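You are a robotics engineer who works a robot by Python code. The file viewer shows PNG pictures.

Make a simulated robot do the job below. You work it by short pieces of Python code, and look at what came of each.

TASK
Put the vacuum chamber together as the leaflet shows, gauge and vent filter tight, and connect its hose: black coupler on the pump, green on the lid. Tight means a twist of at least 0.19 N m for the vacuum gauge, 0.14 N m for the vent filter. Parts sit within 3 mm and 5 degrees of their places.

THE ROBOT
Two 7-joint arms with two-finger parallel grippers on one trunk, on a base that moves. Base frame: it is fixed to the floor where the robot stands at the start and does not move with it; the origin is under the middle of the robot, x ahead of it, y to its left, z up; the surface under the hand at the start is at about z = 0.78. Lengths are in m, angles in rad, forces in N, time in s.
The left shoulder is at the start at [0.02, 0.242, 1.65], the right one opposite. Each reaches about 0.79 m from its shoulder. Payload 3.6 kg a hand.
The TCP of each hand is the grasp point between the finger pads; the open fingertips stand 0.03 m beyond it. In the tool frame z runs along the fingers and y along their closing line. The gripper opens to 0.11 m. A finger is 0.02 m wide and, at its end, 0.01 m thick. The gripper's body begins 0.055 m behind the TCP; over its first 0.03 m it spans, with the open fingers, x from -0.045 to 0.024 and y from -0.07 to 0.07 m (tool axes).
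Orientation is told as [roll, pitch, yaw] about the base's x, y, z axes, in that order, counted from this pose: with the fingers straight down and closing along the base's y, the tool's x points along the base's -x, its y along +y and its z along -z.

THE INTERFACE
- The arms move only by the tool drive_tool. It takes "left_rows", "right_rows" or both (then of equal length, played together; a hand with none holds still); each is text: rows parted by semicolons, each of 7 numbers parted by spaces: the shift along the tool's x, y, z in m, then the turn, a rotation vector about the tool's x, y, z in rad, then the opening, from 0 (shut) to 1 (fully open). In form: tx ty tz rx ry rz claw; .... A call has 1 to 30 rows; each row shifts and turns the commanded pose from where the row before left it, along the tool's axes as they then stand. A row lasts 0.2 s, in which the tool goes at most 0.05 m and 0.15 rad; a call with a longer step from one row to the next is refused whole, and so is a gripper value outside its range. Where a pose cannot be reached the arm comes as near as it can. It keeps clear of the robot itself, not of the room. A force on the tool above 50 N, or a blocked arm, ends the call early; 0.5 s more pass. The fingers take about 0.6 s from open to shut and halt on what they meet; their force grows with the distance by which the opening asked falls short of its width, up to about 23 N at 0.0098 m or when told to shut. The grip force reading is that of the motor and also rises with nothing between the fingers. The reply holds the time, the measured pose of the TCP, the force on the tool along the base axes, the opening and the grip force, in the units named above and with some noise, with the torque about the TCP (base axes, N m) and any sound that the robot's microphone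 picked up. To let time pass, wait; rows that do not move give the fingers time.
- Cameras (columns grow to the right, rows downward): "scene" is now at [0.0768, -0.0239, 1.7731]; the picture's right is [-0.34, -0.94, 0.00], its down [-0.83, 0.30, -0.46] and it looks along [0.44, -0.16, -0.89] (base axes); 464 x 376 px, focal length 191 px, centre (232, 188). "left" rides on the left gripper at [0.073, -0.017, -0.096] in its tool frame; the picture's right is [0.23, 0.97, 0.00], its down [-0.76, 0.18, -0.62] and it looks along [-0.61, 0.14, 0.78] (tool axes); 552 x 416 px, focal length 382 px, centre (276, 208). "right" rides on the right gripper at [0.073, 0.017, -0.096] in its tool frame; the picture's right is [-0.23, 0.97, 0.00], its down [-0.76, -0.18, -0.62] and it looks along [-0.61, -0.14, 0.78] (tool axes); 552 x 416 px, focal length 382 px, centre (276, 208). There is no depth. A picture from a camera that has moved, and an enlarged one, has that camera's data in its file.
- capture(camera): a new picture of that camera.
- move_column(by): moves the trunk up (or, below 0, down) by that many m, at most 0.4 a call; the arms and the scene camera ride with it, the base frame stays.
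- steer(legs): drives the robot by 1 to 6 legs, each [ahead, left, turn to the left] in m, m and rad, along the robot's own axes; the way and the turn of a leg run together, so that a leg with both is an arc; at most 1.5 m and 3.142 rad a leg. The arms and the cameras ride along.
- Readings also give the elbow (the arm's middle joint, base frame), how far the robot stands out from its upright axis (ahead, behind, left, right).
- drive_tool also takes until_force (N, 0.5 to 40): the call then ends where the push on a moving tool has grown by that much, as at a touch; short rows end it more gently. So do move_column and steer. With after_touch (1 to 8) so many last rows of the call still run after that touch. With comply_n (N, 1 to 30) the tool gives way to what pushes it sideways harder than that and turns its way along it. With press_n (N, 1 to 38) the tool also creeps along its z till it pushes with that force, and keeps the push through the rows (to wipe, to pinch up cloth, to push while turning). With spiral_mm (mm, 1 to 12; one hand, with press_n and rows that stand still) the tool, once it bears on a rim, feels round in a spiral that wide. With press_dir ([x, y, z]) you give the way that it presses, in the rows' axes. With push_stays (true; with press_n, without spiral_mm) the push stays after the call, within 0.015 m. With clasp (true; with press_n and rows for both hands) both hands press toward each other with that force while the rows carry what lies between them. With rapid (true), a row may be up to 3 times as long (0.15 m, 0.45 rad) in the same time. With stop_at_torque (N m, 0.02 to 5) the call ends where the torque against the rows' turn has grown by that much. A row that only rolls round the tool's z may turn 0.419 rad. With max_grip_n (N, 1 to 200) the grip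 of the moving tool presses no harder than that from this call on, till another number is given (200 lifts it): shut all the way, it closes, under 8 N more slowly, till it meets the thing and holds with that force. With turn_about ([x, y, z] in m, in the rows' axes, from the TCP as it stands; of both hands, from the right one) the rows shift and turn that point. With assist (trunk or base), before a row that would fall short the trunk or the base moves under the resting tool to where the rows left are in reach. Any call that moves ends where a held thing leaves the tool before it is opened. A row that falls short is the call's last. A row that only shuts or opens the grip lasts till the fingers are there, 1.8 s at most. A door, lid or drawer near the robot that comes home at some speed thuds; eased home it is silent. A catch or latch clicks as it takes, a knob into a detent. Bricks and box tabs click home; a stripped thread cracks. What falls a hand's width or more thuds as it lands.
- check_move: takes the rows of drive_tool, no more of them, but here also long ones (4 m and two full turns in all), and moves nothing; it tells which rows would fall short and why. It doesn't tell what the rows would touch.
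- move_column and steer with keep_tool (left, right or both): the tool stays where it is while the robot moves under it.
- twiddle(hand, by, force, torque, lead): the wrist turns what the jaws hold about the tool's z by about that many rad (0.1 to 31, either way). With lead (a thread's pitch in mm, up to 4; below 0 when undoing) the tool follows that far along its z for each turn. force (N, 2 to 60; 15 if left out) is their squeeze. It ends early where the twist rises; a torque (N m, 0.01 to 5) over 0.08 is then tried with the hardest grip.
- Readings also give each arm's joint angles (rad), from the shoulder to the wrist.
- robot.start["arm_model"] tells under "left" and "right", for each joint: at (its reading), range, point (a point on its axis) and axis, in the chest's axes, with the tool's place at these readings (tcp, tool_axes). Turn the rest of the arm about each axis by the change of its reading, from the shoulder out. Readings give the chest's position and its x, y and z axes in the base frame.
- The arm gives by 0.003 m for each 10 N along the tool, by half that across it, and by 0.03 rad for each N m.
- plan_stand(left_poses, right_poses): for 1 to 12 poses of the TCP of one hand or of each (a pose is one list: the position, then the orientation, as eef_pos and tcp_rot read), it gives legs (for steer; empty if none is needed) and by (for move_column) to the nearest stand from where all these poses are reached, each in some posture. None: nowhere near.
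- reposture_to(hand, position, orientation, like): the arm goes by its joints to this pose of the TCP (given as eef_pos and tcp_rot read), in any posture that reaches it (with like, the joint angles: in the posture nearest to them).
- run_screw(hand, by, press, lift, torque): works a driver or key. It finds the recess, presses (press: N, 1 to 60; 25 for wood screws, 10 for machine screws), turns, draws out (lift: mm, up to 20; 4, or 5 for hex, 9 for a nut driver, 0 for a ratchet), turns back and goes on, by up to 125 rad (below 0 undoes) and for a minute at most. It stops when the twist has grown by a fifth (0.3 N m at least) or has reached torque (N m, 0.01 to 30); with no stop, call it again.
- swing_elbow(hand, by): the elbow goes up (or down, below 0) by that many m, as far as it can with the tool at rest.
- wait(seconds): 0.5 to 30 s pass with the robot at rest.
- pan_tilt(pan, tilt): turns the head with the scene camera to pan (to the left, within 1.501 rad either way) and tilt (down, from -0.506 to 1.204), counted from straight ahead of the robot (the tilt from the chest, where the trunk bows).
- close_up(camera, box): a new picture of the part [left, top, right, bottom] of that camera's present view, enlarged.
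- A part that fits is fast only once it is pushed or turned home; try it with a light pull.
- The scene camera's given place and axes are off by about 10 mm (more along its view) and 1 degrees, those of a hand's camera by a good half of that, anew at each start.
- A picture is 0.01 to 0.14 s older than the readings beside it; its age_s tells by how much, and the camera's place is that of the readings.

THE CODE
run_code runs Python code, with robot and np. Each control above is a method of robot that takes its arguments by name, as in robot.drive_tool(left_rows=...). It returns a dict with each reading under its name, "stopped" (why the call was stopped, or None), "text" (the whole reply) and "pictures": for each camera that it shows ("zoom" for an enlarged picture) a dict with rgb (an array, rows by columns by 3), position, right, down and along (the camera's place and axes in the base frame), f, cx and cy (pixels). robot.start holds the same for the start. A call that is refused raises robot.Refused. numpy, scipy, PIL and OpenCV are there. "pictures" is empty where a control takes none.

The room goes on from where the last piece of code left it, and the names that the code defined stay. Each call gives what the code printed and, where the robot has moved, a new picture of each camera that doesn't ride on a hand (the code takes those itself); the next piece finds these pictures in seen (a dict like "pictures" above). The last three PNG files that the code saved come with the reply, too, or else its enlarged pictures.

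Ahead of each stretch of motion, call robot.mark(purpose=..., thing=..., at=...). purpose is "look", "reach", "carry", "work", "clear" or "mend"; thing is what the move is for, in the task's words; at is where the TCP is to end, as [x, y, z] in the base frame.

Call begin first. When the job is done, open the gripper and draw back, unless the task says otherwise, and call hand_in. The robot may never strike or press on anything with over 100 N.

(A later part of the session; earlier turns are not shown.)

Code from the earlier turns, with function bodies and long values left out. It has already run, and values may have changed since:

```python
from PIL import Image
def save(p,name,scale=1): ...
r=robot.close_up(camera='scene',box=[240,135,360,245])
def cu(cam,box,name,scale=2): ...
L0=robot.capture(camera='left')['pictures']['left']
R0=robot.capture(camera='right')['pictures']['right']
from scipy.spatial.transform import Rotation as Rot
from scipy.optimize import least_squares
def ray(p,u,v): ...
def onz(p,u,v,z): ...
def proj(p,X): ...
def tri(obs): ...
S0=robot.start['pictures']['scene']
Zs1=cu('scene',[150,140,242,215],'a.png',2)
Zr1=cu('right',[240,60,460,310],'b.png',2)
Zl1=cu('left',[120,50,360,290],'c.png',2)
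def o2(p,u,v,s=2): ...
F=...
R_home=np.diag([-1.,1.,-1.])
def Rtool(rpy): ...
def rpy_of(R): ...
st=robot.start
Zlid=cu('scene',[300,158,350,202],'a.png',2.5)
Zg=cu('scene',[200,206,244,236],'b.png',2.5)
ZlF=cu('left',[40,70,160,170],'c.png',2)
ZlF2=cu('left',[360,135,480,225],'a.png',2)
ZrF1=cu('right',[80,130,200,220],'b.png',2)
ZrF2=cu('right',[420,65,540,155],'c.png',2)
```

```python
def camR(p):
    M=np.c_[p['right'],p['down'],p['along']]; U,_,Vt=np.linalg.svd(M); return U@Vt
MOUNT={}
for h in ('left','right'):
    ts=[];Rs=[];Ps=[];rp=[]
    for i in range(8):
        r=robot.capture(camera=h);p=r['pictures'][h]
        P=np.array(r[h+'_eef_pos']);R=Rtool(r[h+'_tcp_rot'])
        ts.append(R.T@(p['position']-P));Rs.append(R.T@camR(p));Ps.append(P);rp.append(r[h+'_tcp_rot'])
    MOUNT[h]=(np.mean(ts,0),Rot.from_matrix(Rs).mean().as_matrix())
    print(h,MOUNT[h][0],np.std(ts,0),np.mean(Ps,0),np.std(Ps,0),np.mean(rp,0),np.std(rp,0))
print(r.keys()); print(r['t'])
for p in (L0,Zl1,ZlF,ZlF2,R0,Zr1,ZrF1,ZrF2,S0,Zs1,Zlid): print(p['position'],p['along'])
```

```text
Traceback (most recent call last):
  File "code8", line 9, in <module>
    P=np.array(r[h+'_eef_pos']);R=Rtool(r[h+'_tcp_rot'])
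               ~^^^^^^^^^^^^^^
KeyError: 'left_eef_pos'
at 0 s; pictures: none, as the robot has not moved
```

```python
print({k:v for k,v in r.items() if k!='pictures'})
for p in (L0,Zl1,ZlF,ZlF2,r['pictures']['left'],R0,Zr1,ZrF1,ZrF2,S0,Zs1,Zlid): print(p['position'],p['along'],p['right'])
print([m for m in dir(robot) if not m.startswith('_')])
c=robot.check_move(left_rows='0 0 0.3 0 0 0 1'); print(c)
```

```text
{'stopped': None, 'text': 'taken', 'taken': ''}
[0.3225 0.0921 1.2888] [ 0.6067  0.1417 -0.7821] [-0.2263  0.974   0.001 ]
[0.3225 0.0921 1.2888] [ 0.6067  0.1417 -0.7821] [-0.2263  0.974   0.001 ]
[0.3225 0.0921 1.2888] [ 0.6067  0.1417 -0.7821] [-0.2263  0.974   0.001 ]
[0.3225 0.0921 1.2888] [ 0.6067  0.1417 -0.7821] [-0.2263  0.974   0.001 ]
[0.3225 0.0921 1.2888] [ 0.6067  0.1417 -0.7821] [-0.2263  0.974   0.001 ]
[ 0.3044 -0.1479  1.2524] [ 0.6069 -0.1413 -0.7822] [0.2277 0.9737 0.0008]
[ 0.3044 -0.1479  1.2524] [ 0.6069 -0.1413 -0.7822] [0.2277 0.9737 0.0008]
[ 0.3044 -0.1479  1.2524] [ 0.6069 -0.1413 -0.7822] [0.2277 0.9737 0.0008]
[ 0.3044 -0.1479  1.2524] [ 0.6069 -0.1413 -0.7822] [0.2277 0.9737 0.0008]
[ 0.0768 -0.0239  1.7731] [ 0.4363 -0.1565 -0.8861] [-0.3376 -0.9413  0.0001]
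[ 0.0768 -0.0239  1.7731] [ 0.4363 -0.1565 -0.8861] [-0.3376 -0.9413  0.0001]
[ 0.0768 -0.0239  1.7731] [ 0.4363 -0.1565 -0.8861] [-0.3376 -0.9413  0.0001]
['Refused', 'start']
{'stopped': None, 'text': 'left hand would fall short: row 1 (row 1: the arm is stretched; short by 0.115 m and 0.0 rad; the last pose is in reach with the trunk moved by -0.2 m; with assist the robot looks for a place from which the rows are in reach)', 'left hand would fall short': 'row 1 (row 1: the arm is stretched; short by 0.115 m and 0.0 rad; the last pose is in reach with the trunk moved by -0.2 m; with assist the robot looks for a place from which the rows are in reach)', 'pictures': {}}
at 0 s; pictures: scene
```

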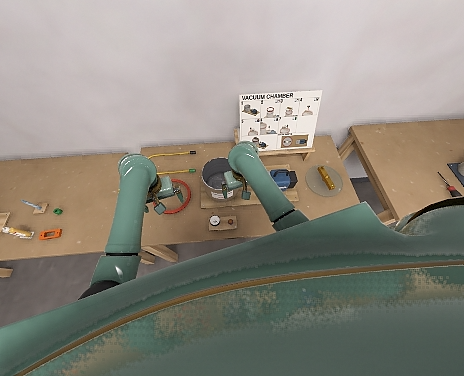

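```python
def mount(h):
    a=np.radians(13.15)*(1 if h=='left' else -1); t=np.radians(38.52)
    rt=np.array([np.sin(a),np.cos(a),0]); inw=np.array([-np.cos(a),np.sin(a),0]); z=np.array([0,0,1.])
    al=inw*np.sin(t)+z*np.cos(t); dn=np.cross(al,rt)
    return -inw*0.075+z*-0.096, np.c_[rt,dn,al]
MOUNT={h:mount(h) for h in ('left','right')}
def tool_from_cam(h,p):
    t,Rm=MOUNT[h]; R=camR(p)@Rm.T; return p['position']-R@t,R
for h,p in (('left',L0),('right',R0)):
    P,R=tool_from_cam(h,p); print(P,rpy_of(R))
CAMS=['scene','left','right']
CAL={c:np.zeros(7) for c in CAMS}
def corr(p,cam=None,x=None):
    cam=cam or p['cam']; x=CAL[cam] if x is None else x
    R=camR(p); R2=R@Rot.from_rotvec(x[3:6]).as_matrix()
    q=dict(p); q.update(position=p['position']+R@x[:3],right=R2[:,0],down=R2[:,1],along=R2[:,2],f=p['f']*(1+x[6])); return q
for p in (S0,Zs1,Zlid,Zg): p['cam']='scene'
for p in (L0,Zl1,ZlF,ZlF2): p['cam']='left'
for p in (R0,Zr1,ZrF1,ZrF2): p['cam']='right'
def cu(cam,box,name=None,scale=2):
    z=robot.close_up(camera=cam,box=[float(b) for b in box])['pictures']['zoom']; z['cam']=cam
    if name: save(z,name,scale)
    return z
def cap(cam,name=None,scale=2):
    z=robot.capture(camera=cam)['pictures'][cam]; z['cam']=cam
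    if name: save(z,name,scale)
    return z
# OBS: name -> list of (pic,u,v,sigma_px) ; TIP: (hand, pic, u,v, sign x, sign y, gap)
OBS={}
def add(n,p,u,v,s=2,sig=1.0): OBS.setdefault(n,[]).append((p,u/s,v/s,sig))
for k,o in F.items():
    for p,u,v in o: add(k,p,u,v,1,1.0 if k in('screwFL','labTL','labBL','labTR') else 1.6)
OBS.pop('labTR'); OBS.pop('labTL');OBS.pop('labBL')
add('screwFL',ZrF2,102,185,2,2.); add('screwFL',Zg,94,59,2.5,1.5)
add('labBL',ZlF,556,89,2,2); add('labBL',Zs1,626,566); add('labBL',Zr1,688,201,2,1.5)
add('labTL',Zs1,617,517); add('labTL',Zr1,733,292)
add('screwBL',Zl1,146,488)
TIP=[('left',ZlF,666/2,209/2,1,-1,.11),('left',ZlF,682/2,614/2,-1,-1,.11),('left',ZlF2,493/2,218/2,1,1,.11),('left',ZlF2,303/2,582/2,-1,1,.11),
     ('right',ZrF1,534/2,184/2,1,-1,.11),('right',ZrF1,730/2,574/2,-1,-1,.11),('right',ZrF2,364/2,190/2,1,1,.11),('right',ZrF2,323/2,674/2,-1,1,.11)]
FLAT={'w1','w2','w3','w4','stain'}
KNOWN=[]  # (pic,u,v,X,sig)
def BA(fsig=0.002,verbose=True,tipsig=3.):
    global CAL,PT,ZT,TIPG
    names=[n for n in OBS if len(OBS[n])>=2]
    x0=np.r_[np.concatenate([CAL[c] for c in CAMS]),0.80,0,0,0,np.concatenate([tri([(corr(p),u,v) for p,u,v,s in OBS[n]])[0] for n in names])]
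    def res(x,det=False):
        C={c:x[7*i:7*i+7] for i,c in enumerate(CAMS)};zt=x[21];g=x[22:25];X=x[25:].reshape(-1,3);r=[];info=[]
        cache={}
        def cp(p):
            if id(p) not in cache: cache[id(p)]=corr(p,x=C[p['cam']])
            return cache[id(p)]
        for c in CAMS:
            k=1 if c=='scene' else .55
            r+=list(C[c][:3]/(k*np.array([.007,.007,.014])))+list(C[c][3:6]/(k*.0125))+[C[c][6]/fsig]
        r+=list(g/np.array([.0007,.0005,.001]))
        for n,Xi in zip(names,X):
            for p,u,v,s in OBS[n]:
                e=(proj(cp(p),Xi)[0]-[u,v]); r+=list(e/s); info.append((n,p['cam'],np.round(e,1)))
            if n in FLAT: r.append((Xi[2]-zt)/.0003)
        for h,p,u,v,sx,sy,gap in TIP:
            P,R=tool_from_cam(h,p); e=proj(cp(p),P+R@np.array([sx*(.01+g[0]),sy*(gap/2+g[1]),.03+g[2]]))[0]-[u,v]
            r+=list(e/(tipsig*p['f']/1587)); info.append(('tip',h,np.round(e,1)))
        for p,u,v,Xk,s in KNOWN:
            e=proj(cp(p),Xk)[0]-[u,v]; r+=list(e/s); info.append(('known',p['cam'],np.round(e,1)))
        if ZKNOWN: r.append((zt-ZKNOWN[0])/ZKNOWN[1])
        return info if det else np.array(r)
    s=least_squares(res,x0,x_scale=.01,loss='soft_l1',f_scale=2.)
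    x=s.x; CAL={c:x[7*i:7*i+7] for i,c in enumerate(CAMS)}; ZT=x[21]; TIPG=x[22:25]
    PT=dict(zip(names,x[25:].reshape(-1,3)))
    sd=np.sqrt(np.diag(np.linalg.inv(s.jac.T@s.jac)))
    print('cost',2*s.cost,'n',len(s.fun)-len(x),'table',ZT,sd[21],'tipg',TIPG)
    for i,c in enumerate(CAMS): print(c,CAL[c],sd[7*i:7*i+7])
    if verbose:
        for i,n in enumerate(names): print(n,PT[n],sd[25+3*i:28+3*i])
        print([(a,b[0],tuple(c)) for a,b,c in [(a,b,c.tolist()) for a,b,c in res(x,True)] if max(abs(c[0]),abs(c[1]))>1.5])
ZKNOWN=None
BA()
BA(fsig=.03,verbose=False)
```

```text
[0.3956 0.1092 1.1928] [ 0.001  -0.0001 -0.0012]
[ 0.3775 -0.1649  1.1564] [ 0.0007 -0.0005 -0.0002]
cost 18.26286657827015 n 44 table 0.7767317986533162 0.007763298213713063 tipg [-0.0004  0.0001  0.    ]
scene [ 0.0022 -0.0016 -0.003   0.007  -0.0049 -0.0165 -0.0001] [0.0058 0.0053 0.0083 0.0055 0.0056 0.0047 0.002 ]
left [ 0.0039  0.0011  0.0023 -0.0025 -0.0025  0.0008  0.0002] [0.0009 0.0009 0.0015 0.0044 0.0055 0.0024 0.002 ]
right [-0.0065  0.0028  0.0107 -0.0005  0.0025 -0.0132 -0.0002] [0.0009 0.0009 0.0014 0.0045 0.0056 0.0025 0.002 ]
screwFL [ 0.5191 -0.012   0.7892] [0.0031 0.0018 0.0061]
gbrass [0.7694 0.0185 0.7911] [0.0076 0.0025 0.0083]
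bbrass [ 0.9093 -0.0172  0.7868] [0.0133 0.0031 0.0124]
w1 [0.8543 0.0133 0.7767] [0.0083 0.0027 0.0078]
w2 [0.8735 0.1897 0.7767] [0.0088 0.0043 0.0078]
w3 [0.6057 0.184  0.7767] [0.0048 0.0036 0.0078]
w4 [ 0.4502 -0.1648  0.7767] [0.003  0.0025 0.0078]
stain [ 0.4635 -0.0482  0.7767] [0.003  0.002  0.0078]
labBL [ 0.5326 -0.0708  0.8369] [0.003  0.0017 0.0054]
labTL [ 0.5327 -0.0709  0.897 ] [0.0038 0.0018 0.006 ]
[('labBL', 'r', (0.4, 2.2))]
cost 17.850663108503944 n 44 table 0.7761250929055012 0.010372442101529489 tipg [-0.0004  0.0001  0.    ]
scene [ 0.0016 -0.002   0.0008  0.0066 -0.0041 -0.0164 -0.0057] [0.0058 0.0053 0.0129 0.0056 0.0058 0.0048 0.0136]
left [ 0.0038  0.0011  0.0022 -0.0024 -0.0019  0.001   0.0003] [0.001  0.0009 0.0024 0.0046 0.0059 0.0024 0.0141]
right [-0.0063  0.0027  0.0112 -0.0009  0.001  -0.0135 -0.0043] [0.001  0.0009 0.0023 0.0046 0.006  0.0025 0.0147]
at 0 s; pictures: none, as the robot has not moved
```

```python
ZKNOWN=(0.78,0.003); BA(verbose=False)
from scipy.ndimage import map_coordinates, gaussian_filter
from PIL import ImageDraw
def circ(c,r,n=180,a0=0,a1=2*np.pi,R=None):
    a=np.linspace(a0,a1,n); q=np.c_[r*np.cos(a),r*np.sin(a),0*a]
    return np.array(c)+(q if R is None else q@R.T)
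def fitc(pts):
    pts=np.array(pts)[:,:2];A=np.c_[2*pts,np.ones(len(pts))];s=np.linalg.lstsq(A,(pts**2).sum(1),rcond=None)[0]
    r=np.sqrt(s[2]+s[0]**2+s[1]**2);return s[:2],r,np.std(np.linalg.norm(pts-s[:2],axis=1)-r)
def overlay(p,curves,name,scale=2,pts=()):
    q=corr(p);im=Image.fromarray(p['rgb']).resize((int(p['rgb'].shape[1]*scale),int(p['rgb'].shape[0]*scale)),Image.LANCZOS);d=ImageDraw.Draw(im)
    cols=['cyan','yellow','lime','magenta','white','blue']
    for i,c in enumerate(curves):
        for u,v in proj(q,c)*scale: d.ellipse([u-.8,v-.8,u+.8,v+.8],fill=cols[i%6])
    for X in pts:
        u,v=proj(q,X)[0]*scale; d.line([u-6,v,u+6,v],fill='red');d.line([u,v-6,u,v+6],fill='red')
    im.save(name)
def W(p,u,v,z,s=2): return onz(corr(p),u/s,v/s,z)
# pot rim outer edge
rimR=[(231,560),(246,500),(300,418),(400,345),(570,310),(700,334),(790,393),(840,465),(854,520),(835,600),(760,692),(660,745),(470,769),(350,738),(270,668)]
rimS=[(522,340),(536,275),(590,213),(660,181),(720,175),(535,410),(580,466),(650,497),(700,502)]
for z in (.93,.935,.94,.945,.95):
    print(z,fitc([W(Zr1,u,v,z) for u,v in rimR]),fitc([W(Zs1,u,v,z) for u,v in rimS]))
gin=[(418,375),(440,298),(520,231),(630,208),(740,232),(815,300),(841,380),(820,470),(740,545),(630,569),(520,543),(440,462)]
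gout=[(385,375),(420,478),(510,560),(630,591),(750,562),(845,472),(876,378),(630,170),(500,200),(760,201)]
for z in (.788,.792):
    print(z,fitc([W(Zl1,u,v,z) for u,v in gin]),fitc([W(Zl1,u,v,z) for u,v in gout]))
print('board corners',W(Zs1,515,682,.791),W(Zl1,146,488,.792),W(Zl1,277,59,.792))
Zc=cu('scene',[240,135,360,245],'c.png',2)
print('screws right',W(Zc,436,431,.792),W(Zc,377,213,.792))
print('gauge',[W(Zg,390,449,z,2.5) for z in (.83,.85)],'filter',[W(Zg,806,461,z,2.5) for z in (.82,.84)])
lidtop=[(175,400),(215,555),(330,698),(440,765),(640,815),(780,800),(900,715),(962,545),(930,420),(830,285),(700,195),(470,149),(300,185),(205,290)]
print('lid',fitc([W(Zlid,u,v,.79,2.5) for u,v in lidtop]))
for z in (.825,.835,.845): print(z,[W(Zlid,u,v,z,2.5) for u,v in [(450,189),(533,170),(806,622),(716,646)]])
print('couplers',W(Zl1,240,549,.791),W(Zl1,308,574,.791),W(Zl1,168,728,.791),W(Zl1,230,747,.791))
```

```text
cost 18.41908391163439 n 45 table 0.779567757119565 0.002806801803953636 tipg [-0.0004  0.0001 -0.    ]
scene [ 0.0019 -0.0018 -0.0013  0.0068 -0.0048 -0.0166 -0.0001] [0.0057 0.0053 0.0071 0.0055 0.0056 0.0047 0.002 ]
left [ 0.0041  0.0011  0.0021 -0.0024 -0.0036  0.0005  0.0001] [0.0008 0.0009 0.0015 0.0043 0.0048 0.0023 0.0019]
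right [-0.0067  0.0028  0.0106 -0.0006  0.0037 -0.0129 -0.0002] [0.0008 0.0009 0.0014 0.0045 0.0048 0.0024 0.002 ]
0.93 (array([ 0.6088, -0.144 ]), np.float64(0.10219419314363448), np.float64(0.001037050438897363)) (array([ 0.6043, -0.1466]), np.float64(0.10151732081073082), np.float64(0.0009341262541464623))
0.935 (array([ 0.6041, -0.1442]), np.float64(0.10057627472602154), np.float64(0.0010206320597950624)) (array([ 0.6011, -0.1459]), np.float64(0.10091669650329757), np.float64(0.0009285995230431123))
0.94 (array([ 0.5994, -0.1444]), np.float64(0.0989583563084104), np.float64(0.0010042136806927508)) (array([ 0.598 , -0.1452]), np.float64(0.10031607219586171), np.float64(0.0009230727919397955))
0.945 (array([ 0.5947, -0.1446]), np.float64(0.09734043789079602), np.float64(0.000987795301590461)) (array([ 0.5949, -0.1445]), np.float64(0.09971544788843098), np.float64(0.0009175460608364688))
0.95 (array([ 0.59  , -0.1448]), np.float64(0.09572251947318168), np.float64(0.0009713769224881704)) (array([ 0.5918, -0.1438]), np.float64(0.09911482358099732), np.float64(0.000912019329733105))
0.788 (array([0.6395, 0.1469]), np.float64(0.09440148705709707), np.float64(0.0006916241705485643)) (array([0.638 , 0.1465]), np.float64(0.10812672165980272), np.float64(0.0012653386362500721))
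0.792 (array([0.637 , 0.1465]), np.float64(0.093646040589741), np.float64(0.0006860894586211555)) (array([0.6355, 0.1461]), np.float64(0.10726143921086004), np.float64(0.0012552127830187214))
board corners [0.5074 0.0049 0.791 ] [ 0.7315 -0.0632  0.792 ] [ 0.5179 -0.0118  0.792 ]
screws right [ 0.3935 -0.521   0.792 ] [ 0.6069 -0.573   0.792 ]
gauge [array([ 0.4024, -0.0464,  0.83  ]), array([ 0.3955, -0.0459,  0.85  ])] filter [array([ 0.3771, -0.1236,  0.82  ]), array([ 0.3709, -0.1215,  0.84  ])]
lid (array([ 0.4477, -0.7405]), np.float64(0.10850708700897993), np.float64(0.0008434514257553791))
0.825 [array([ 0.5237, -0.7329,  0.825 ]), array([ 0.5219, -0.7585,  0.825 ]), array([ 0.372, -0.75 ,  0.825]), array([ 0.3734, -0.7233,  0.825 ])]
0.835 [array([ 0.519 , -0.7255,  0.835 ]), array([ 0.5172, -0.7508,  0.835 ]), array([ 0.3689, -0.7424,  0.835 ]), array([ 0.3702, -0.716 ,  0.835 ])]
0.845 [array([ 0.5143, -0.718 ,  0.845 ]), array([ 0.5125, -0.7431,  0.845 ]), array([ 0.3658, -0.7348,  0.845 ]), array([ 0.3671, -0.7087,  0.845 ])]
couplers [ 0.7596 -0.0201  0.791 ] [0.7681 0.0127 0.791 ] [ 0.895  -0.0553  0.791 ] [ 0.9028 -0.0223  0.791 ]
at 0 s; pictures: c.png
```

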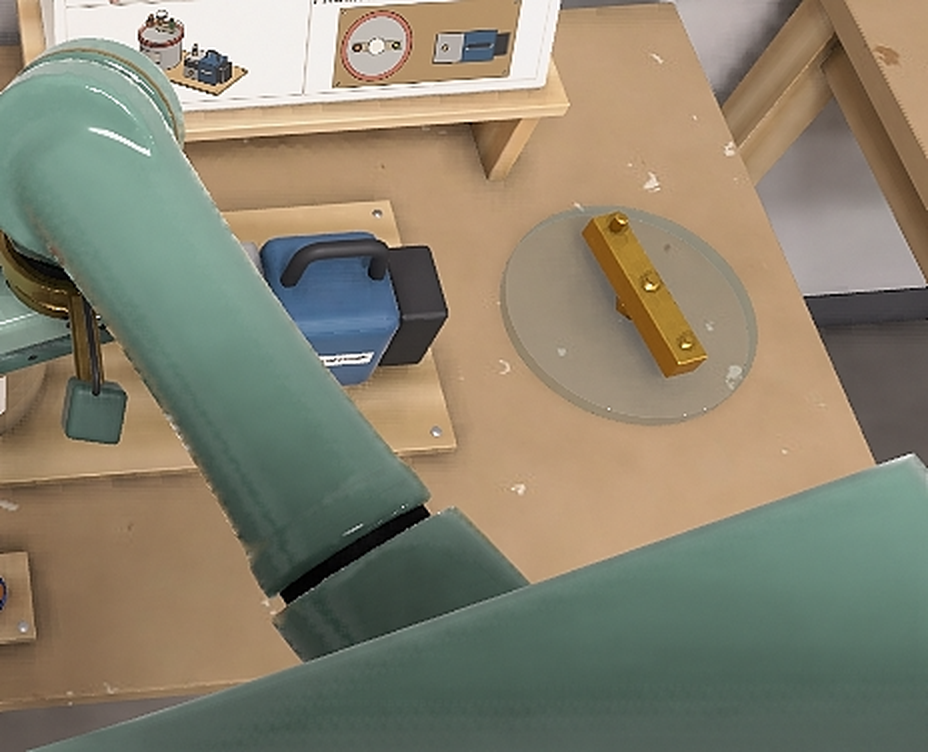

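```python
Zb=cu('scene',[100,200,330,290],'a.png',2.5)
print('front edge',W(S0,150,244.5,.78,1),W(S0,245,235.5,.78,1))
TH=-0.239
def ps(**k):
    try:
        r=robot.plan_stand(**k); print(r['text'])
    except robot.Refused as e: print('refused',e)
def pose(p,yaw=0,pitch=0,roll=0): return [float(v) for v in list(p)+[roll,pitch,yaw]]
ps(left_poses=[pose([.54,.16,.812],1.4)])
ps(left_poses=[pose([.66,.245,.812],-.24),pose([.62,-.045,.98],-.24)])
ps(left_poses=[pose([.613,.048,.812],-.24)])
ps(right_poses=[pose([.447,-.74,.84],0),pose([.597,-.144,1.0],-1.75)])
ps(right_poses=[pose([.447,-.74,.84],0)])
ps(right_poses=[pose([.597,-.144,1.05],0),pose([.397,-.046,.84],0),pose([.373,-.122,.84],0)])
ps(left_poses=[pose([.9,-.04,.80],1.33)])
ps(right_poses=[pose([.9,-.04,.80],1.33)])
```

```text
front edge [0.4017 0.3018 0.78  ] [ 0.2892 -0.1735  0.78  ]
legs: []
by: -0.5
legs: [[0.15, 0.0, 0.0]]
by: -0.5
legs: [[0.075, 0.0, 0.0]]
by: -0.6
legs: [[0.15, -0.15, 0.0]]
by: -0.4
legs: [[0.15, -0.15, 0.0]]
by: -0.4
legs: [[0.075, 0.0, 0.0]]
by: -0.4
legs: [[0.225, 0.075, 0.0], [0.0, 0.0, -1.047]]
by: -0.5
legs: [[0.15, 0.0, 0.0], [0.0, 0.0, 1.047]]
by: -0.6
at 0 s; pictures: scene, a.png
```

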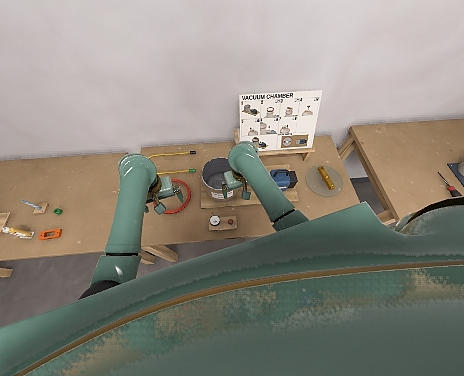

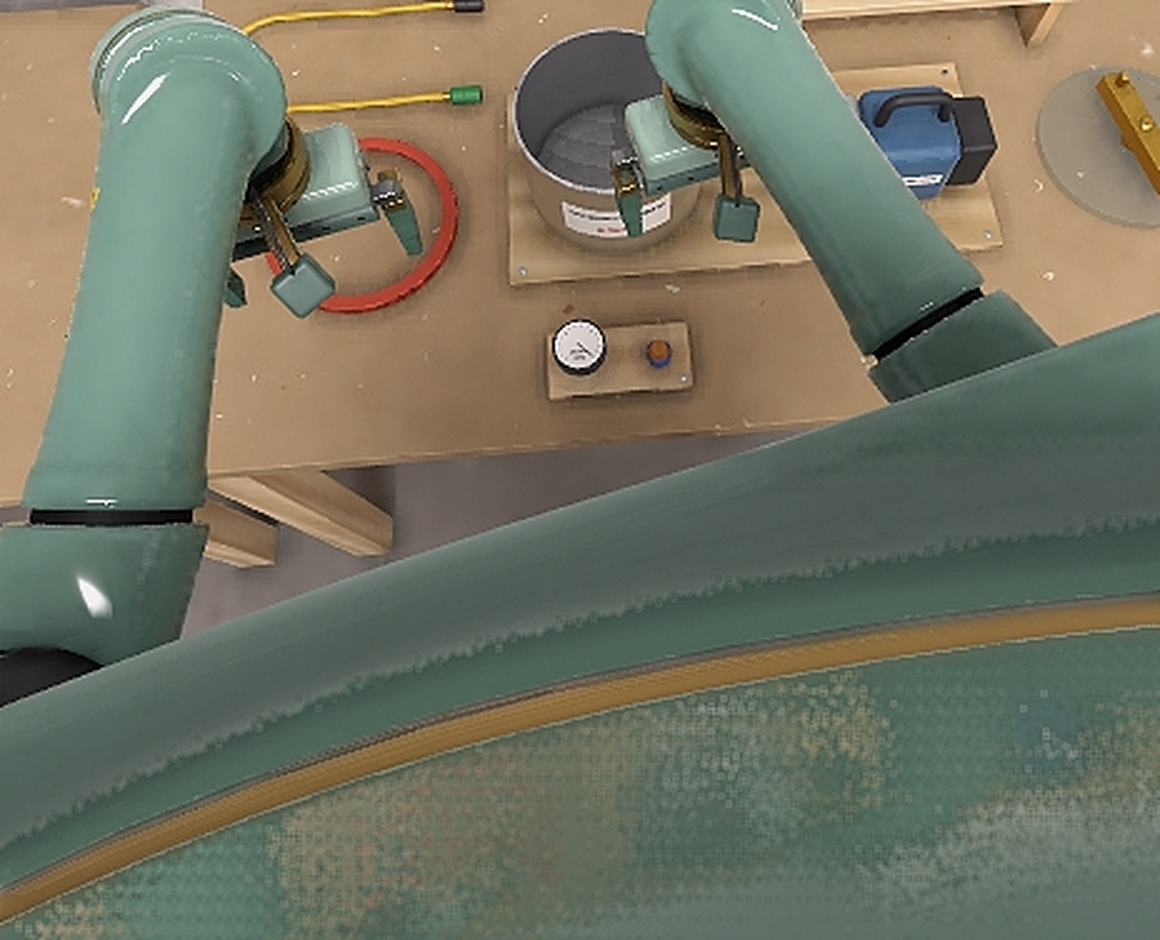

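```python
U=np.array([np.cos(TH),np.sin(TH),0]);V=np.array([-np.sin(TH),np.cos(TH),0]);Z=np.array([0,0,1.])
RB=np.c_[U,V,Z]
def B(u,v,z): return RB@np.array([u,v,z])
def toB(X): return RB.T@np.array(X)
for u in (.7,.8,.9,1.0,1.1):
    print(u); ps(left_poses=[pose(B(u,.25,1.0),TH)],right_poses=[pose(B(u,-.25,1.0),TH)])
AM=robot.start['arm_model']
def fk(h,q):
    m=AM[h];R=np.eye(3);t=np.zeros(3);pts=[];ax=[]
    for i in range(7):
        a=np.array(m['axis'][i]);a/=np.linalg.norm(a);p=np.array(m['point'][i])
        pts.append(R@p+t);ax.append(R@a)
        Ri=Rot.from_rotvec(a*(q[i]-m['at'][i])).as_matrix()
        t=t+R@(p-Ri@p);R=R@Ri
    return R@np.array(m['tcp'])+t,R@np.array(m['tool_axes']).T,np.array(pts),np.array(ax)
def ik(h,P,R,q0,it=60):
    q=np.array(q0,float);rg=np.array(AM[h]['range'])
    for _ in range(it):
        p,Rc,pts,ax=fk(h,q);e=np.r_[P-p,.3*Rot.from_matrix(R@Rc.T).as_rotvec()]
        if np.linalg.norm(e)<2e-4:break
        J=np.r_[np.cross(ax,p-pts).T,.3*ax.T]
        dq=J.T@np.linalg.solve(J@J.T+1e-4*np.eye(6),e);dq*=min(1,.3/np.abs(dq).max())
        q=np.clip(q+dq,rg[:,0]+.02,rg[:,1]-.02)
    return q,np.linalg.norm(e)
for h in ('left','right'):
    print(h,[ (round(q4,2),round(np.linalg.norm(np.subtract(*fk(h,[0,0,0,q4,0,0,0])[2][[5,1]])),3)) for q4 in (.035,.2,.3,.4,.6,.8,1.0,2.5)])
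```

```text
0.7
legs: [[0.225, 0.0, 0.0]]
by: -0.5
0.8
legs: [[0.225, 0.0, 0.0], [0.0, 0.0, -0.262]]
by: -0.5
0.9
legs: None
by: None
1.0
legs: None
by: None
1.1
legs: None
by: None
left [(0.04, np.float64(0.601)), (0.2, np.float64(0.603)), (0.3, np.float64(0.602)), (0.4, np.float64(0.6)), (0.6, np.float64(0.591)), (0.8, np.float64(0.576)), (1.0, np.float64(0.555)), (2.5, np.float64(0.246))]
right [(0.04, np.float64(0.601)), (0.2, np.float64(0.603)), (0.3, np.float64(0.602)), (0.4, np.float64(0.6)), (0.6, np.float64(0.59)), (0.8, np.float64(0.575)), (1.0, np.float64(0.555)), (2.5, np.float64(0.246))]
at 0 s; pictures: scene
```

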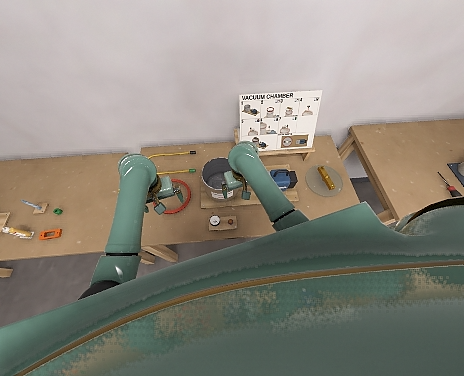

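```python
ps(left_poses=[pose(B(-.3,.25,1.0),TH)],right_poses=[pose(B(-.3,-.25,1.0),TH)])
ps(left_poses=[pose(B(.7,.85,1.0),TH)],right_poses=[pose(B(.7,.35,1.0),TH)])
ps(left_poses=[pose(B(.78,-.15,1.0),TH)],right_poses=[pose(B(.78,-.65,1.0),TH)])
ps(left_poses=[pose(B(.83,.25,1.0),TH)],right_poses=[pose(B(.83,-.25,1.0),TH)])
ps(left_poses=[pose(B(.86,.25,1.0),TH)],right_poses=[pose(B(.86,-.25,1.0),TH)])
ps(left_poses=[pose(B(.8,.25,1.25),TH)],right_poses=[pose(B(.8,-.25,1.25),TH)])
ps(left_poses=[pose(B(.9,.25,1.25),TH)],right_poses=[pose(B(.9,-.25,1.25),TH)])
ps(left_poses=[pose(B(.8,.25,.81),TH)],right_poses=[pose(B(.8,-.25,.81),TH)])
ps(left_poses=[pose(B(.584,.393,.81),TH),pose(B(.614,.10,.98),TH)],right_poses=[pose(B(.609,-.613,.84),0),pose(B(.614,0,1.0),-1.75),pose(B(.614,0,1.1),TH),pose(B(.397,.049,.84),TH)])
```

```text
legs: []
by: -0.2
legs: [[0.225, 0.675, 0.0], [0.0, 0.0, -0.262]]
by: -0.6
legs: [[0.15, -0.3, 0.0], [0.0, 0.0, -0.262]]
by: -0.5
legs: [[0.225, 0.0, 0.0], [0.0, 0.0, -0.262]]
by: -0.5
legs: [[0.225, 0.0, 0.0], [0.0, 0.0, -0.262]]
by: -0.5
legs: None
by: None
legs: None
by: None
legs: [[0.225, 0.0, 0.0], [0.0, 0.0, -0.262]]
by: -0.5
legs: [[0.075, -0.15, 0.0]]
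by: -0.6
at 0 s; pictures: scene
```

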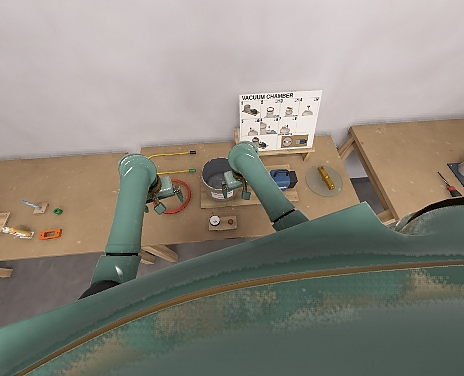

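```python
def Rt(yaw,tilt=0.):
    # yaw in bench frame; tilt>0: fingers point away from the camera side (camera side lower)
    return Rot.from_euler('z',TH+yaw).as_matrix()@Rot.from_euler('y',-tilt).as_matrix()@R_home
def po(P,R): return [float(v) for v in list(P)+list(rpy_of(R))]
print(Rt(np.pi/2,-.785).T@RB)
for t in (.785,.6,.4):
    print(t); ps(left_poses=[po(B(.883,.185,.805),Rt(np.pi/2,-t))])
    ps(right_poses=[po(B(.883,.185,.805),Rt(np.pi/2,-t))])
ps(left_poses=[po(B(.743,.185,.805),Rt(np.pi/2,-.785))])
ps(left_poses=[po(B(.743,.185,.805),Rt(np.pi/2,-.785)),po(B(.6,-.06,1.03),Rt(0,.785))])
ps(left_poses=[po(B(.883,.185,.805),Rt(np.pi/2,-.785)),po(B(.6,-.22,.95),Rt(0,.785))])
```

```text
[[-0.     -0.7074  0.7068]
 [-1.      0.      0.    ]
 [ 0.     -0.7068 -0.7074]]
0.785
legs: [[0.225, 0.075, 0.0], [0.0, 0.0, -1.047]]
by: -0.5
legs: [[0.225, 0.15, 0.0], [0.0, 0.0, 1.047]]
by: -0.5
0.6
legs: [[0.225, 0.075, 0.0], [0.0, 0.0, -1.047]]
by: -0.5
legs: [[0.225, 0.075, 0.0], [0.0, 0.0, 1.047]]
by: -0.5
0.4
legs: [[0.225, 0.075, 0.0], [0.0, 0.0, -1.047]]
by: -0.5
legs: [[0.225, 0.0, 0.0], [0.0, 0.0, 1.047]]
by: -0.5
legs: [[0.225, 0.0, 0.0], [0.0, 0.0, -0.262]]
by: -0.5
legs: [[0.225, 0.0, 0.0], [0.0, 0.0, -0.262]]
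by: -0.5
legs: [[0.15, 0.075, 0.0], [0.0, 0.0, -1.047]]
by: -0.6
at 0 s; pictures: scene
```

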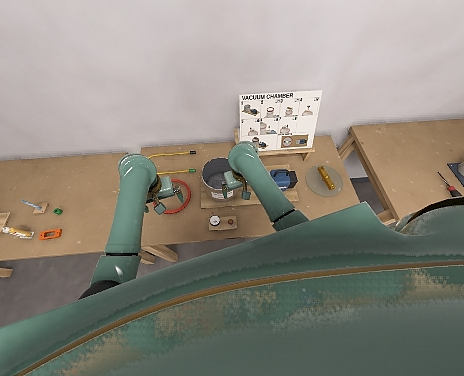

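```python
LAST=dict(robot.start)
def upd(r,show=True):
    global LAST
    LAST={**LAST,**r}
    if show:
        print('t',r.get('t'),'stopped:',r['stopped'])
        skip=set(robot.start.keys())
        for k,v in r.items():
            if k not in skip: print('  ',k,':',v)
        for h in ('left','right'):
            if h+'_eef_pos' in r and (show is True or show==h):
                print(h,'B',toB(r[h+'_eef_pos']),'rpy',np.array(r[h+'_tcp_rot']),'F(B)',np.round(toB(r[h+'_contact_force']),1),'T',np.round(toB(r[h+'_ft_torque']),3),'gap',r[h+'_finger_gap'],'grip',r[h+'_gripper_force'],'q',r[h+'_joint angles'],'elb',toB(r[h+'_elbow']))
    return r
def body():
    for k in ('trunk travel left (down, up)','robot x, y, heading','stands out','chest position','chest axes','head pan, tilt'): print(k,LAST[k])
    print('chest B',toB(LAST['chest position']))
def cur(h):
    p=robot.capture(camera=h)['pictures'][h]; return tool_from_cam(h,p)
def mark(purpose,thing,at): robot.mark(purpose=purpose,thing=thing,at=[round(float(v),4) for v in at])
def leg_to(u,v,head):
    x,y,a=LAST['robot x, y, heading']; d=B(u,v,0)[:2]-[x,y]; th=head-a
    c,s=np.cos(a+th/2),np.sin(a+th/2); k=np.sinc(th/2/np.pi)
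    return [float((c*d[0]+s*d[1])/k),float((-s*d[0]+c*d[1])/k),float(th)]
GC=np.array([.637,.146,.792]); POT=np.array([.597,-.144,.942]); LID=np.array([.447,-.740,.79])
mark('reach','gasket',GC+V*.10+Z*.02)
lg=leg_to(.16,-.07,TH);print(lg)
r=upd(robot.steer(legs=[lg])); body()
```

```text
[0.15056588157882395, -0.08790054510351407, -0.243]
t 2.1 stopped: None
left B [0.5586 0.0397 1.1925] rpy [ 0.002  0.    -0.241] F(B) [ 0.5  0.2 -0.9] T [ 0.01   0.002 -0.01 ] gap 0.1103 grip 0.1 q [0.253, -0.084, -0.33, 1.492, 0.78, -2.197, 1.115] elb [0.2855 0.1382 1.3571]
right B [ 0.5372 -0.2347  1.1559] rpy [ 0.002  0.002 -0.242] F(B) [ 0.3  0.4 -0.4] T [-0.012  0.007 -0.02 ] gap 0.11 grip 0.1 q [0.145, -0.047, -0.192, 1.522, 0.679, -2.063, 0.89] elb [ 0.2526 -0.2909  1.3436]
trunk travel left (down, up) [-0.763, 0.0]
robot x, y, heading [0.1398, -0.1044, -0.245]
stands out [0.455, 0.318, 0.298, 0.3]
chest position [0.1408, -0.1073, 1.6507]
chest axes [[0.9711, -0.2387, -0.0002], [0.2387, 0.9711, 0.0012], [-0.0001, -0.0012, 1.0]]
head pan, tilt [-0.344, 1.089]
chest B [ 0.1622 -0.0709  1.6507]
at 2 s; pictures: scene
```

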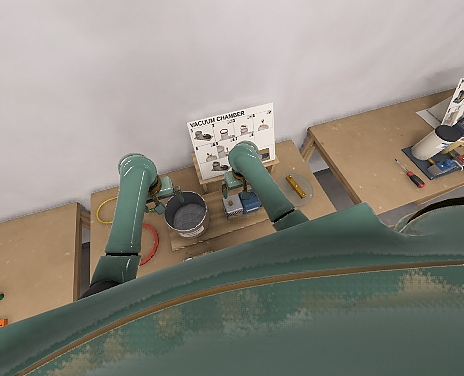

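```python
L1=cap('left','a.png');R1=cap('right','b.png');Zs2=cu('scene',[130,165,270,275],'c.png',2.5)
```

```text
at 2 s; pictures: a.png, b.png, c.png
```

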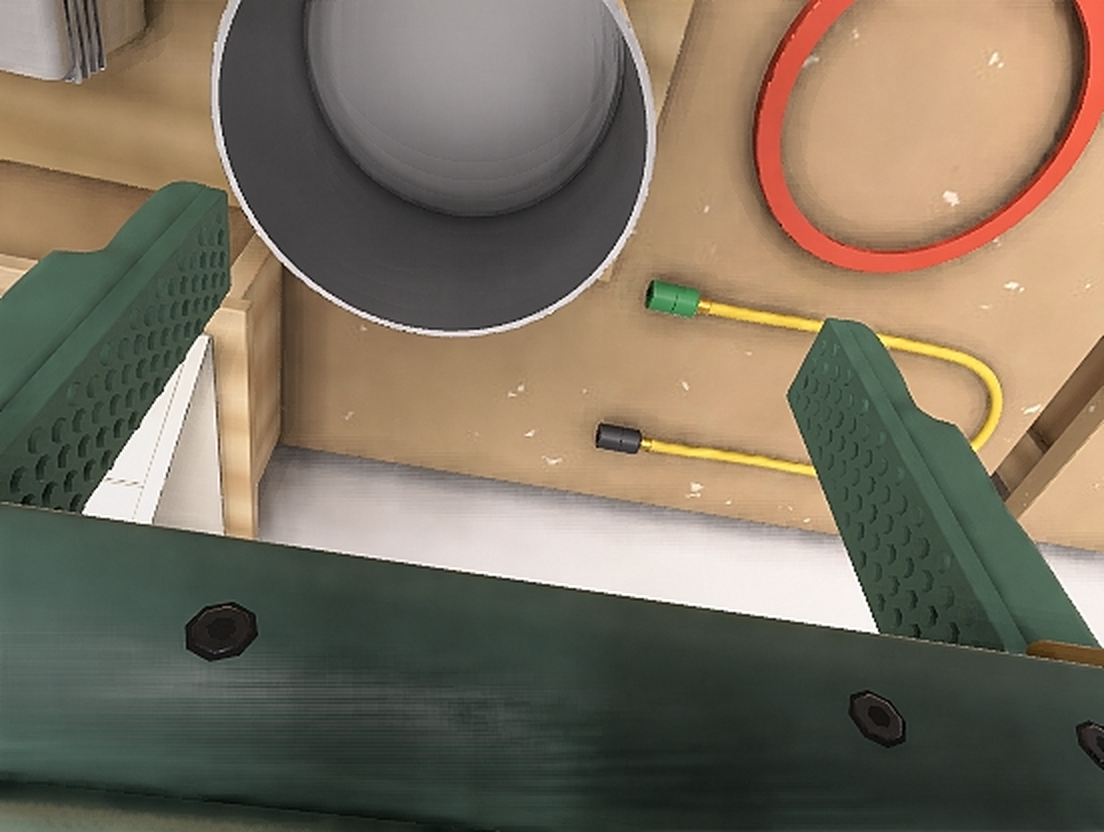

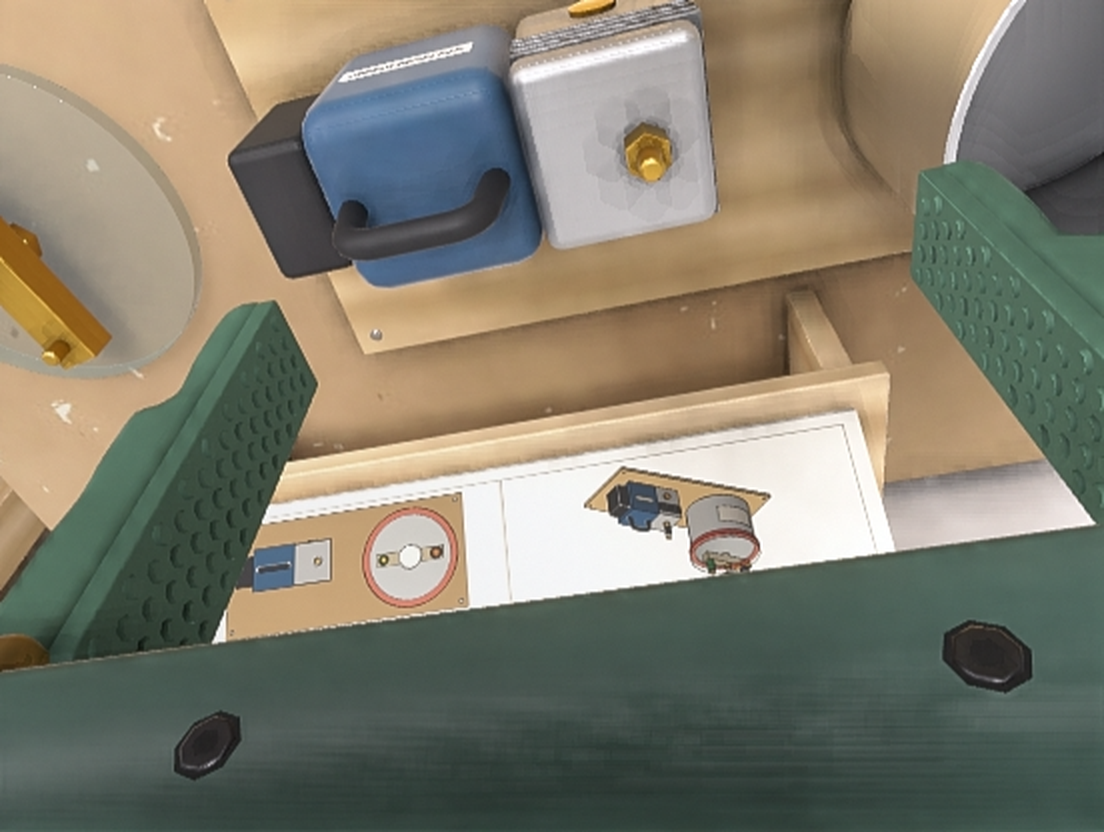

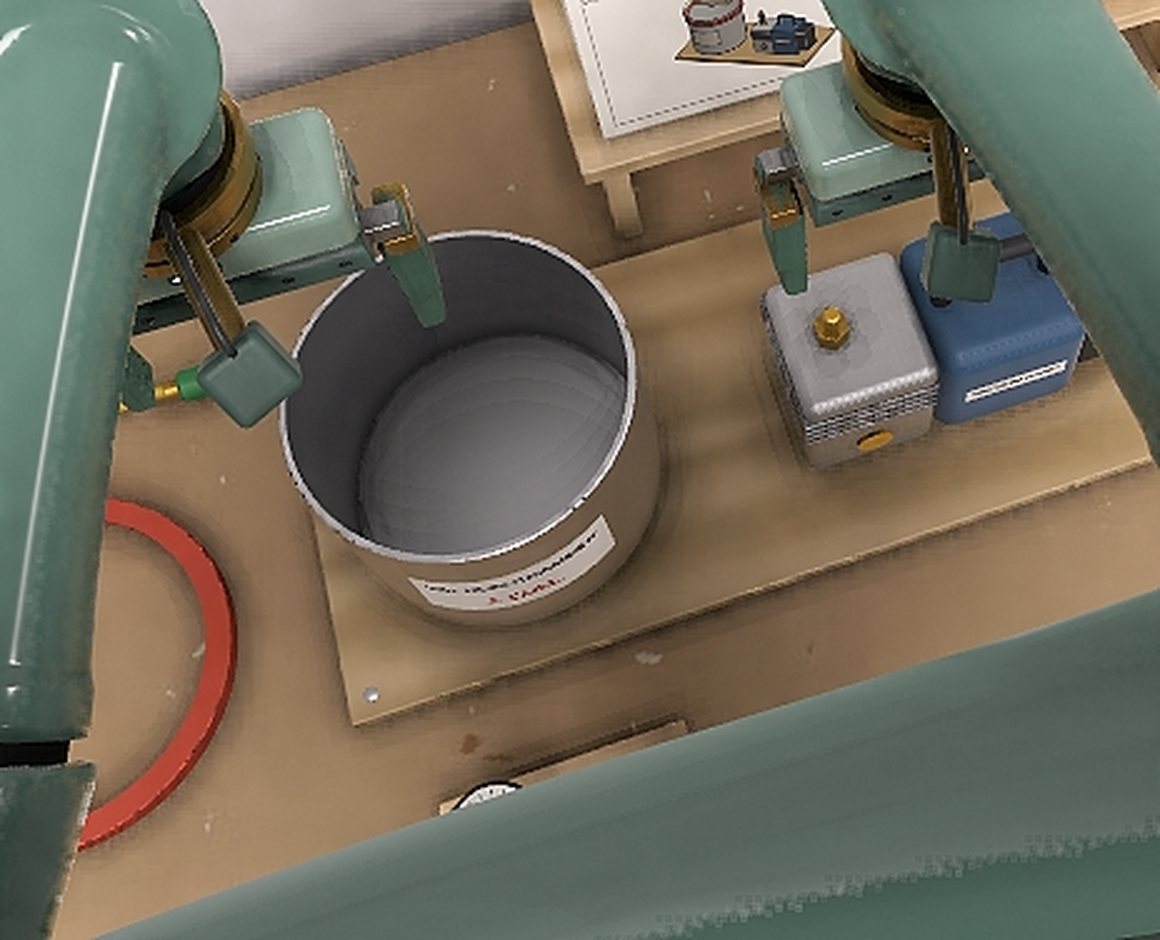

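```python
Zr2=cu('right',[278,42,370,111],'a.png',2)
Zr3=cu('right',[0,100,120,215],'b.png',2)
z=cu('right',[110,235,250,325]); Image.fromarray(z['rgb'][::-1,::-1]).resize((1104,832),Image.LANCZOS).save('c.png')
Zl2=cu('left',[90,0,340,188]); Zl3=cu('left',[360,0,552,145]); Zr4=cu('right',[420,0,552,100]); Zs3=cu('scene',[156,178,233,240])
```

```text
at 2 s; pictures: a.png, b.png, c.png
```

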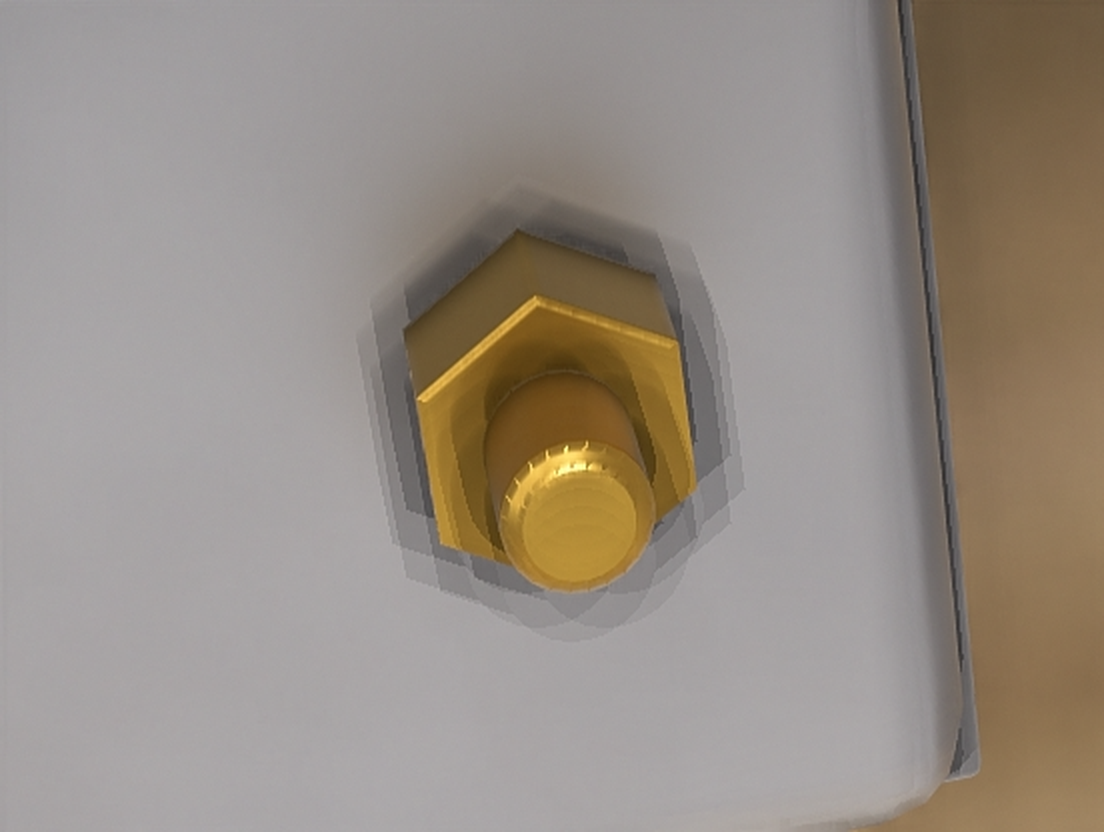

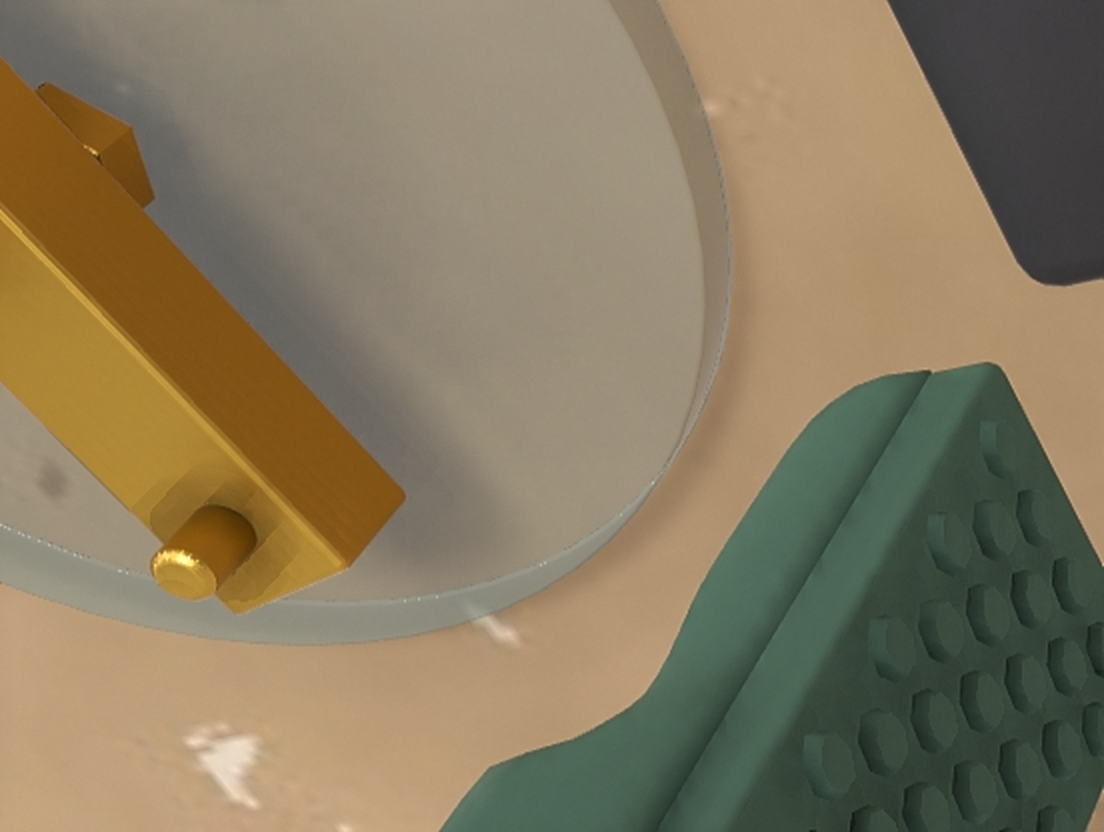

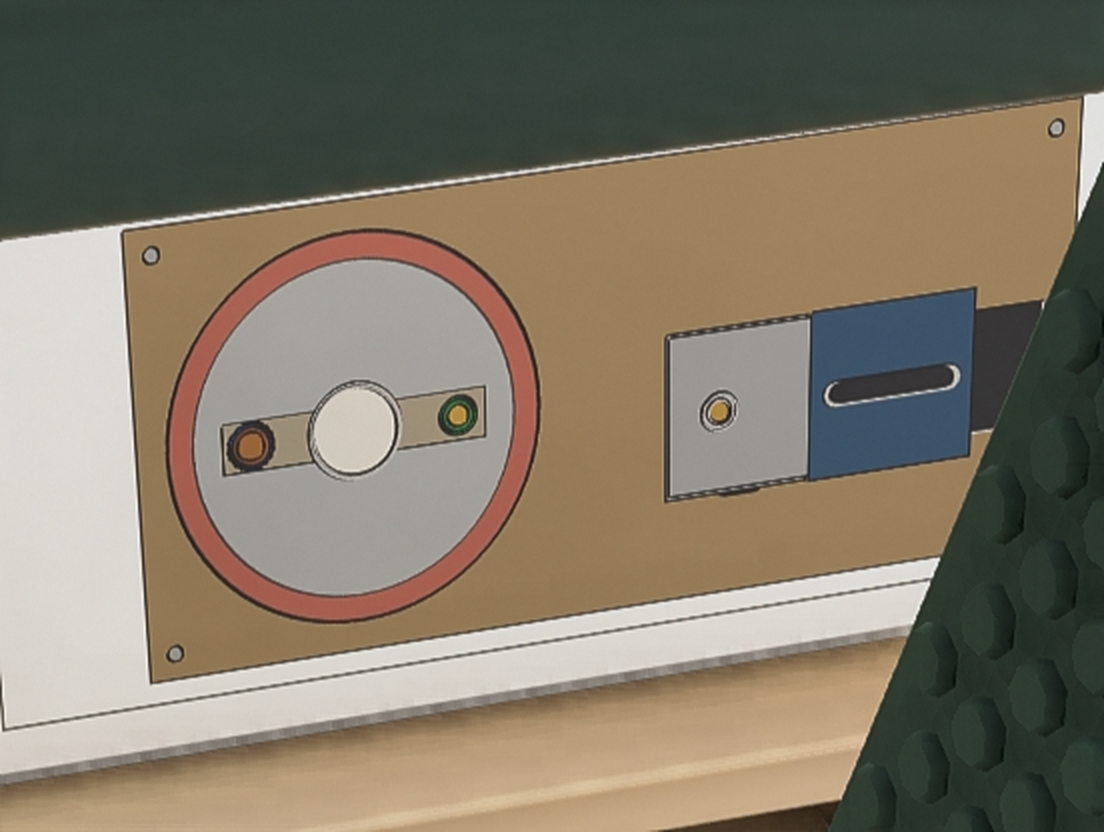

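```python
from scipy.spatial.transform import Slerp
from scipy.ndimage import gaussian_filter1d
OPEN={'left':1.,'right':1.}
def path(way,vmax=.04,wmax=.12,n=None,blend=.03,ease=True):
    # way: list of (P,R,opening); corners rounded; returns poses after the first
    Ps=np.array([w[0] for w in way]);Rs=Rot.from_matrix([w[1] for w in way]);Os=np.array([w[2] for w in way],float)
    L=np.array([max(np.linalg.norm(Ps[i+1]-Ps[i])/vmax,(Rs[i].inv()*Rs[i+1]).magnitude()/wmax,1e-3) for i in range(len(way)-1)])
    s=np.r_[0,np.cumsum(L)];tot=s[-1]
    ss=np.linspace(0,tot,801);P=np.c_[[np.interp(ss,s,Ps[:,k]) for k in range(3)]].T;Q=Slerp(s,Rs)(ss).as_quat()
    for i in range(1,len(Q)):
        if Q[i]@Q[i-1]<0:Q[i]*=-1
    A=np.c_[P,Q];sg=blend/vmax/2/(tot/800)
    if len(way)>2 and sg>.5:
        m=min(800,int(4*sg)+1);E=np.r_[2*A[0]-A[m:0:-1],A,2*A[-1]-A[-2:-m-2:-1]];A=gaussian_filter1d(E,sg,axis=0,truncate=m/sg-1e-6)[m:-m]
    if n is None: n=int(np.ceil(tot+(1.5 if ease and tot>1 else 0)))
    n=max(n,1);w=np.ones(n)
    if ease and n>=4: w[0]=w[-1]=.45;w[1]=w[-2]=.85
    f=np.cumsum(w)/w.sum()*tot;out=[]
    for x in f:
        a=np.array([np.interp(x,ss,A[:,k]) for k in range(7)]);out.append((a[:3],Rot.from_quat(a[3:]).as_matrix(),float(np.interp(x,s,Os))))
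    out[-1]=(Ps[-1],Rs[-1].as_matrix(),Os[-1]);return out
def rows(P,R,poses):
    o=[]
    for Pn,Rn,g in poses:
        t=R.T@(Pn-P);w=Rot.from_matrix(R.T@Rn).as_rotvec();o.append(' '.join('%.5f'%v for v in list(t)+list(w))+' %.4f'%np.clip(g,0,1));P,R=Pn,Rn
    return '; '.join(o)
def mk(h,way,start=None,hold=0,**k):
    P,R=start or cur(h);ps_=path([(P,R,OPEN[h])]+list(way),**k);ps_+=[ps_[-1]]*hold
    return rows(P,R,ps_),ps_
def go(h,way,check=True,show=True,kw=None,**k):
    rw,ps_=mk(h,way,**k)
    if check:
        c=robot.check_move(**{h+'_rows':rw})['text']
        if 'short' in c: print('NOT MOVED:',c); return None
    r=robot.drive_tool(**{h+'_rows':rw},**(kw or {}));OPEN[h]=ps_[-1][2];print(len(ps_),'rows');return upd(r,h if show else False)
def go2(wl,wr,check=True,kw=None,dry=False,**k):
    n=max(len(mk('left',wl,**k)[1]),len(mk('right',wr,**k)[1]));k['n']=n
    a,pa=mk('left',wl,**k);b,pb=mk('right',wr,**k)
    c=robot.check_move(left_rows=a,right_rows=b)['text']
    if 'short' in c or dry: print('NOT MOVED:',n,c); return None
    r=robot.drive_tool(left_rows=a,right_rows=b,**(kw or {}));OPEN['left']=pa[-1][2];OPEN['right']=pb[-1][2];print(n,'rows');return upd(r)
def at(P,z): return np.array([P[0],P[1],z])
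mark('reach','gasket',GC+V*.10+Z*.02)
r=go2([(at(GC+V*.1,1.19),Rt(0),.45)],[(at(LID-U*.02+V*.01,1.22),Rt(.176),.6)])
```

```text
11 rows
t 5.0 stopped: None
   left joints allow a turn about the tool's z of : [3.491, -3.84]
   right joints allow a turn about the tool's z of : [3.84, -3.142]
left B [0.5844 0.3956 1.1913] rpy [-0.003  0.002 -0.239] F(B) [-0.   0.2  0. ] T [-0.007  0.029  0.01 ] gap 0.0491 grip 0.0 q [0.365, 0.489, 0.045, 1.157, 1.068, -1.936, 0.403] elb [0.3037 0.3215 1.4028]
right B [ 0.5868 -0.6011  1.2209] rpy [ 0.003  0.002 -0.061] F(B) [ 0.9 -0.3  0.5] T [-0.029 -0.007  0.01 ] gap 0.066 grip 0.0 q [0.476, 0.546, 0.154, 0.997, 1.037, -1.957, 0.058] elb [ 0.3271 -0.4768  1.4297]
at 5 s; pictures: scene
```

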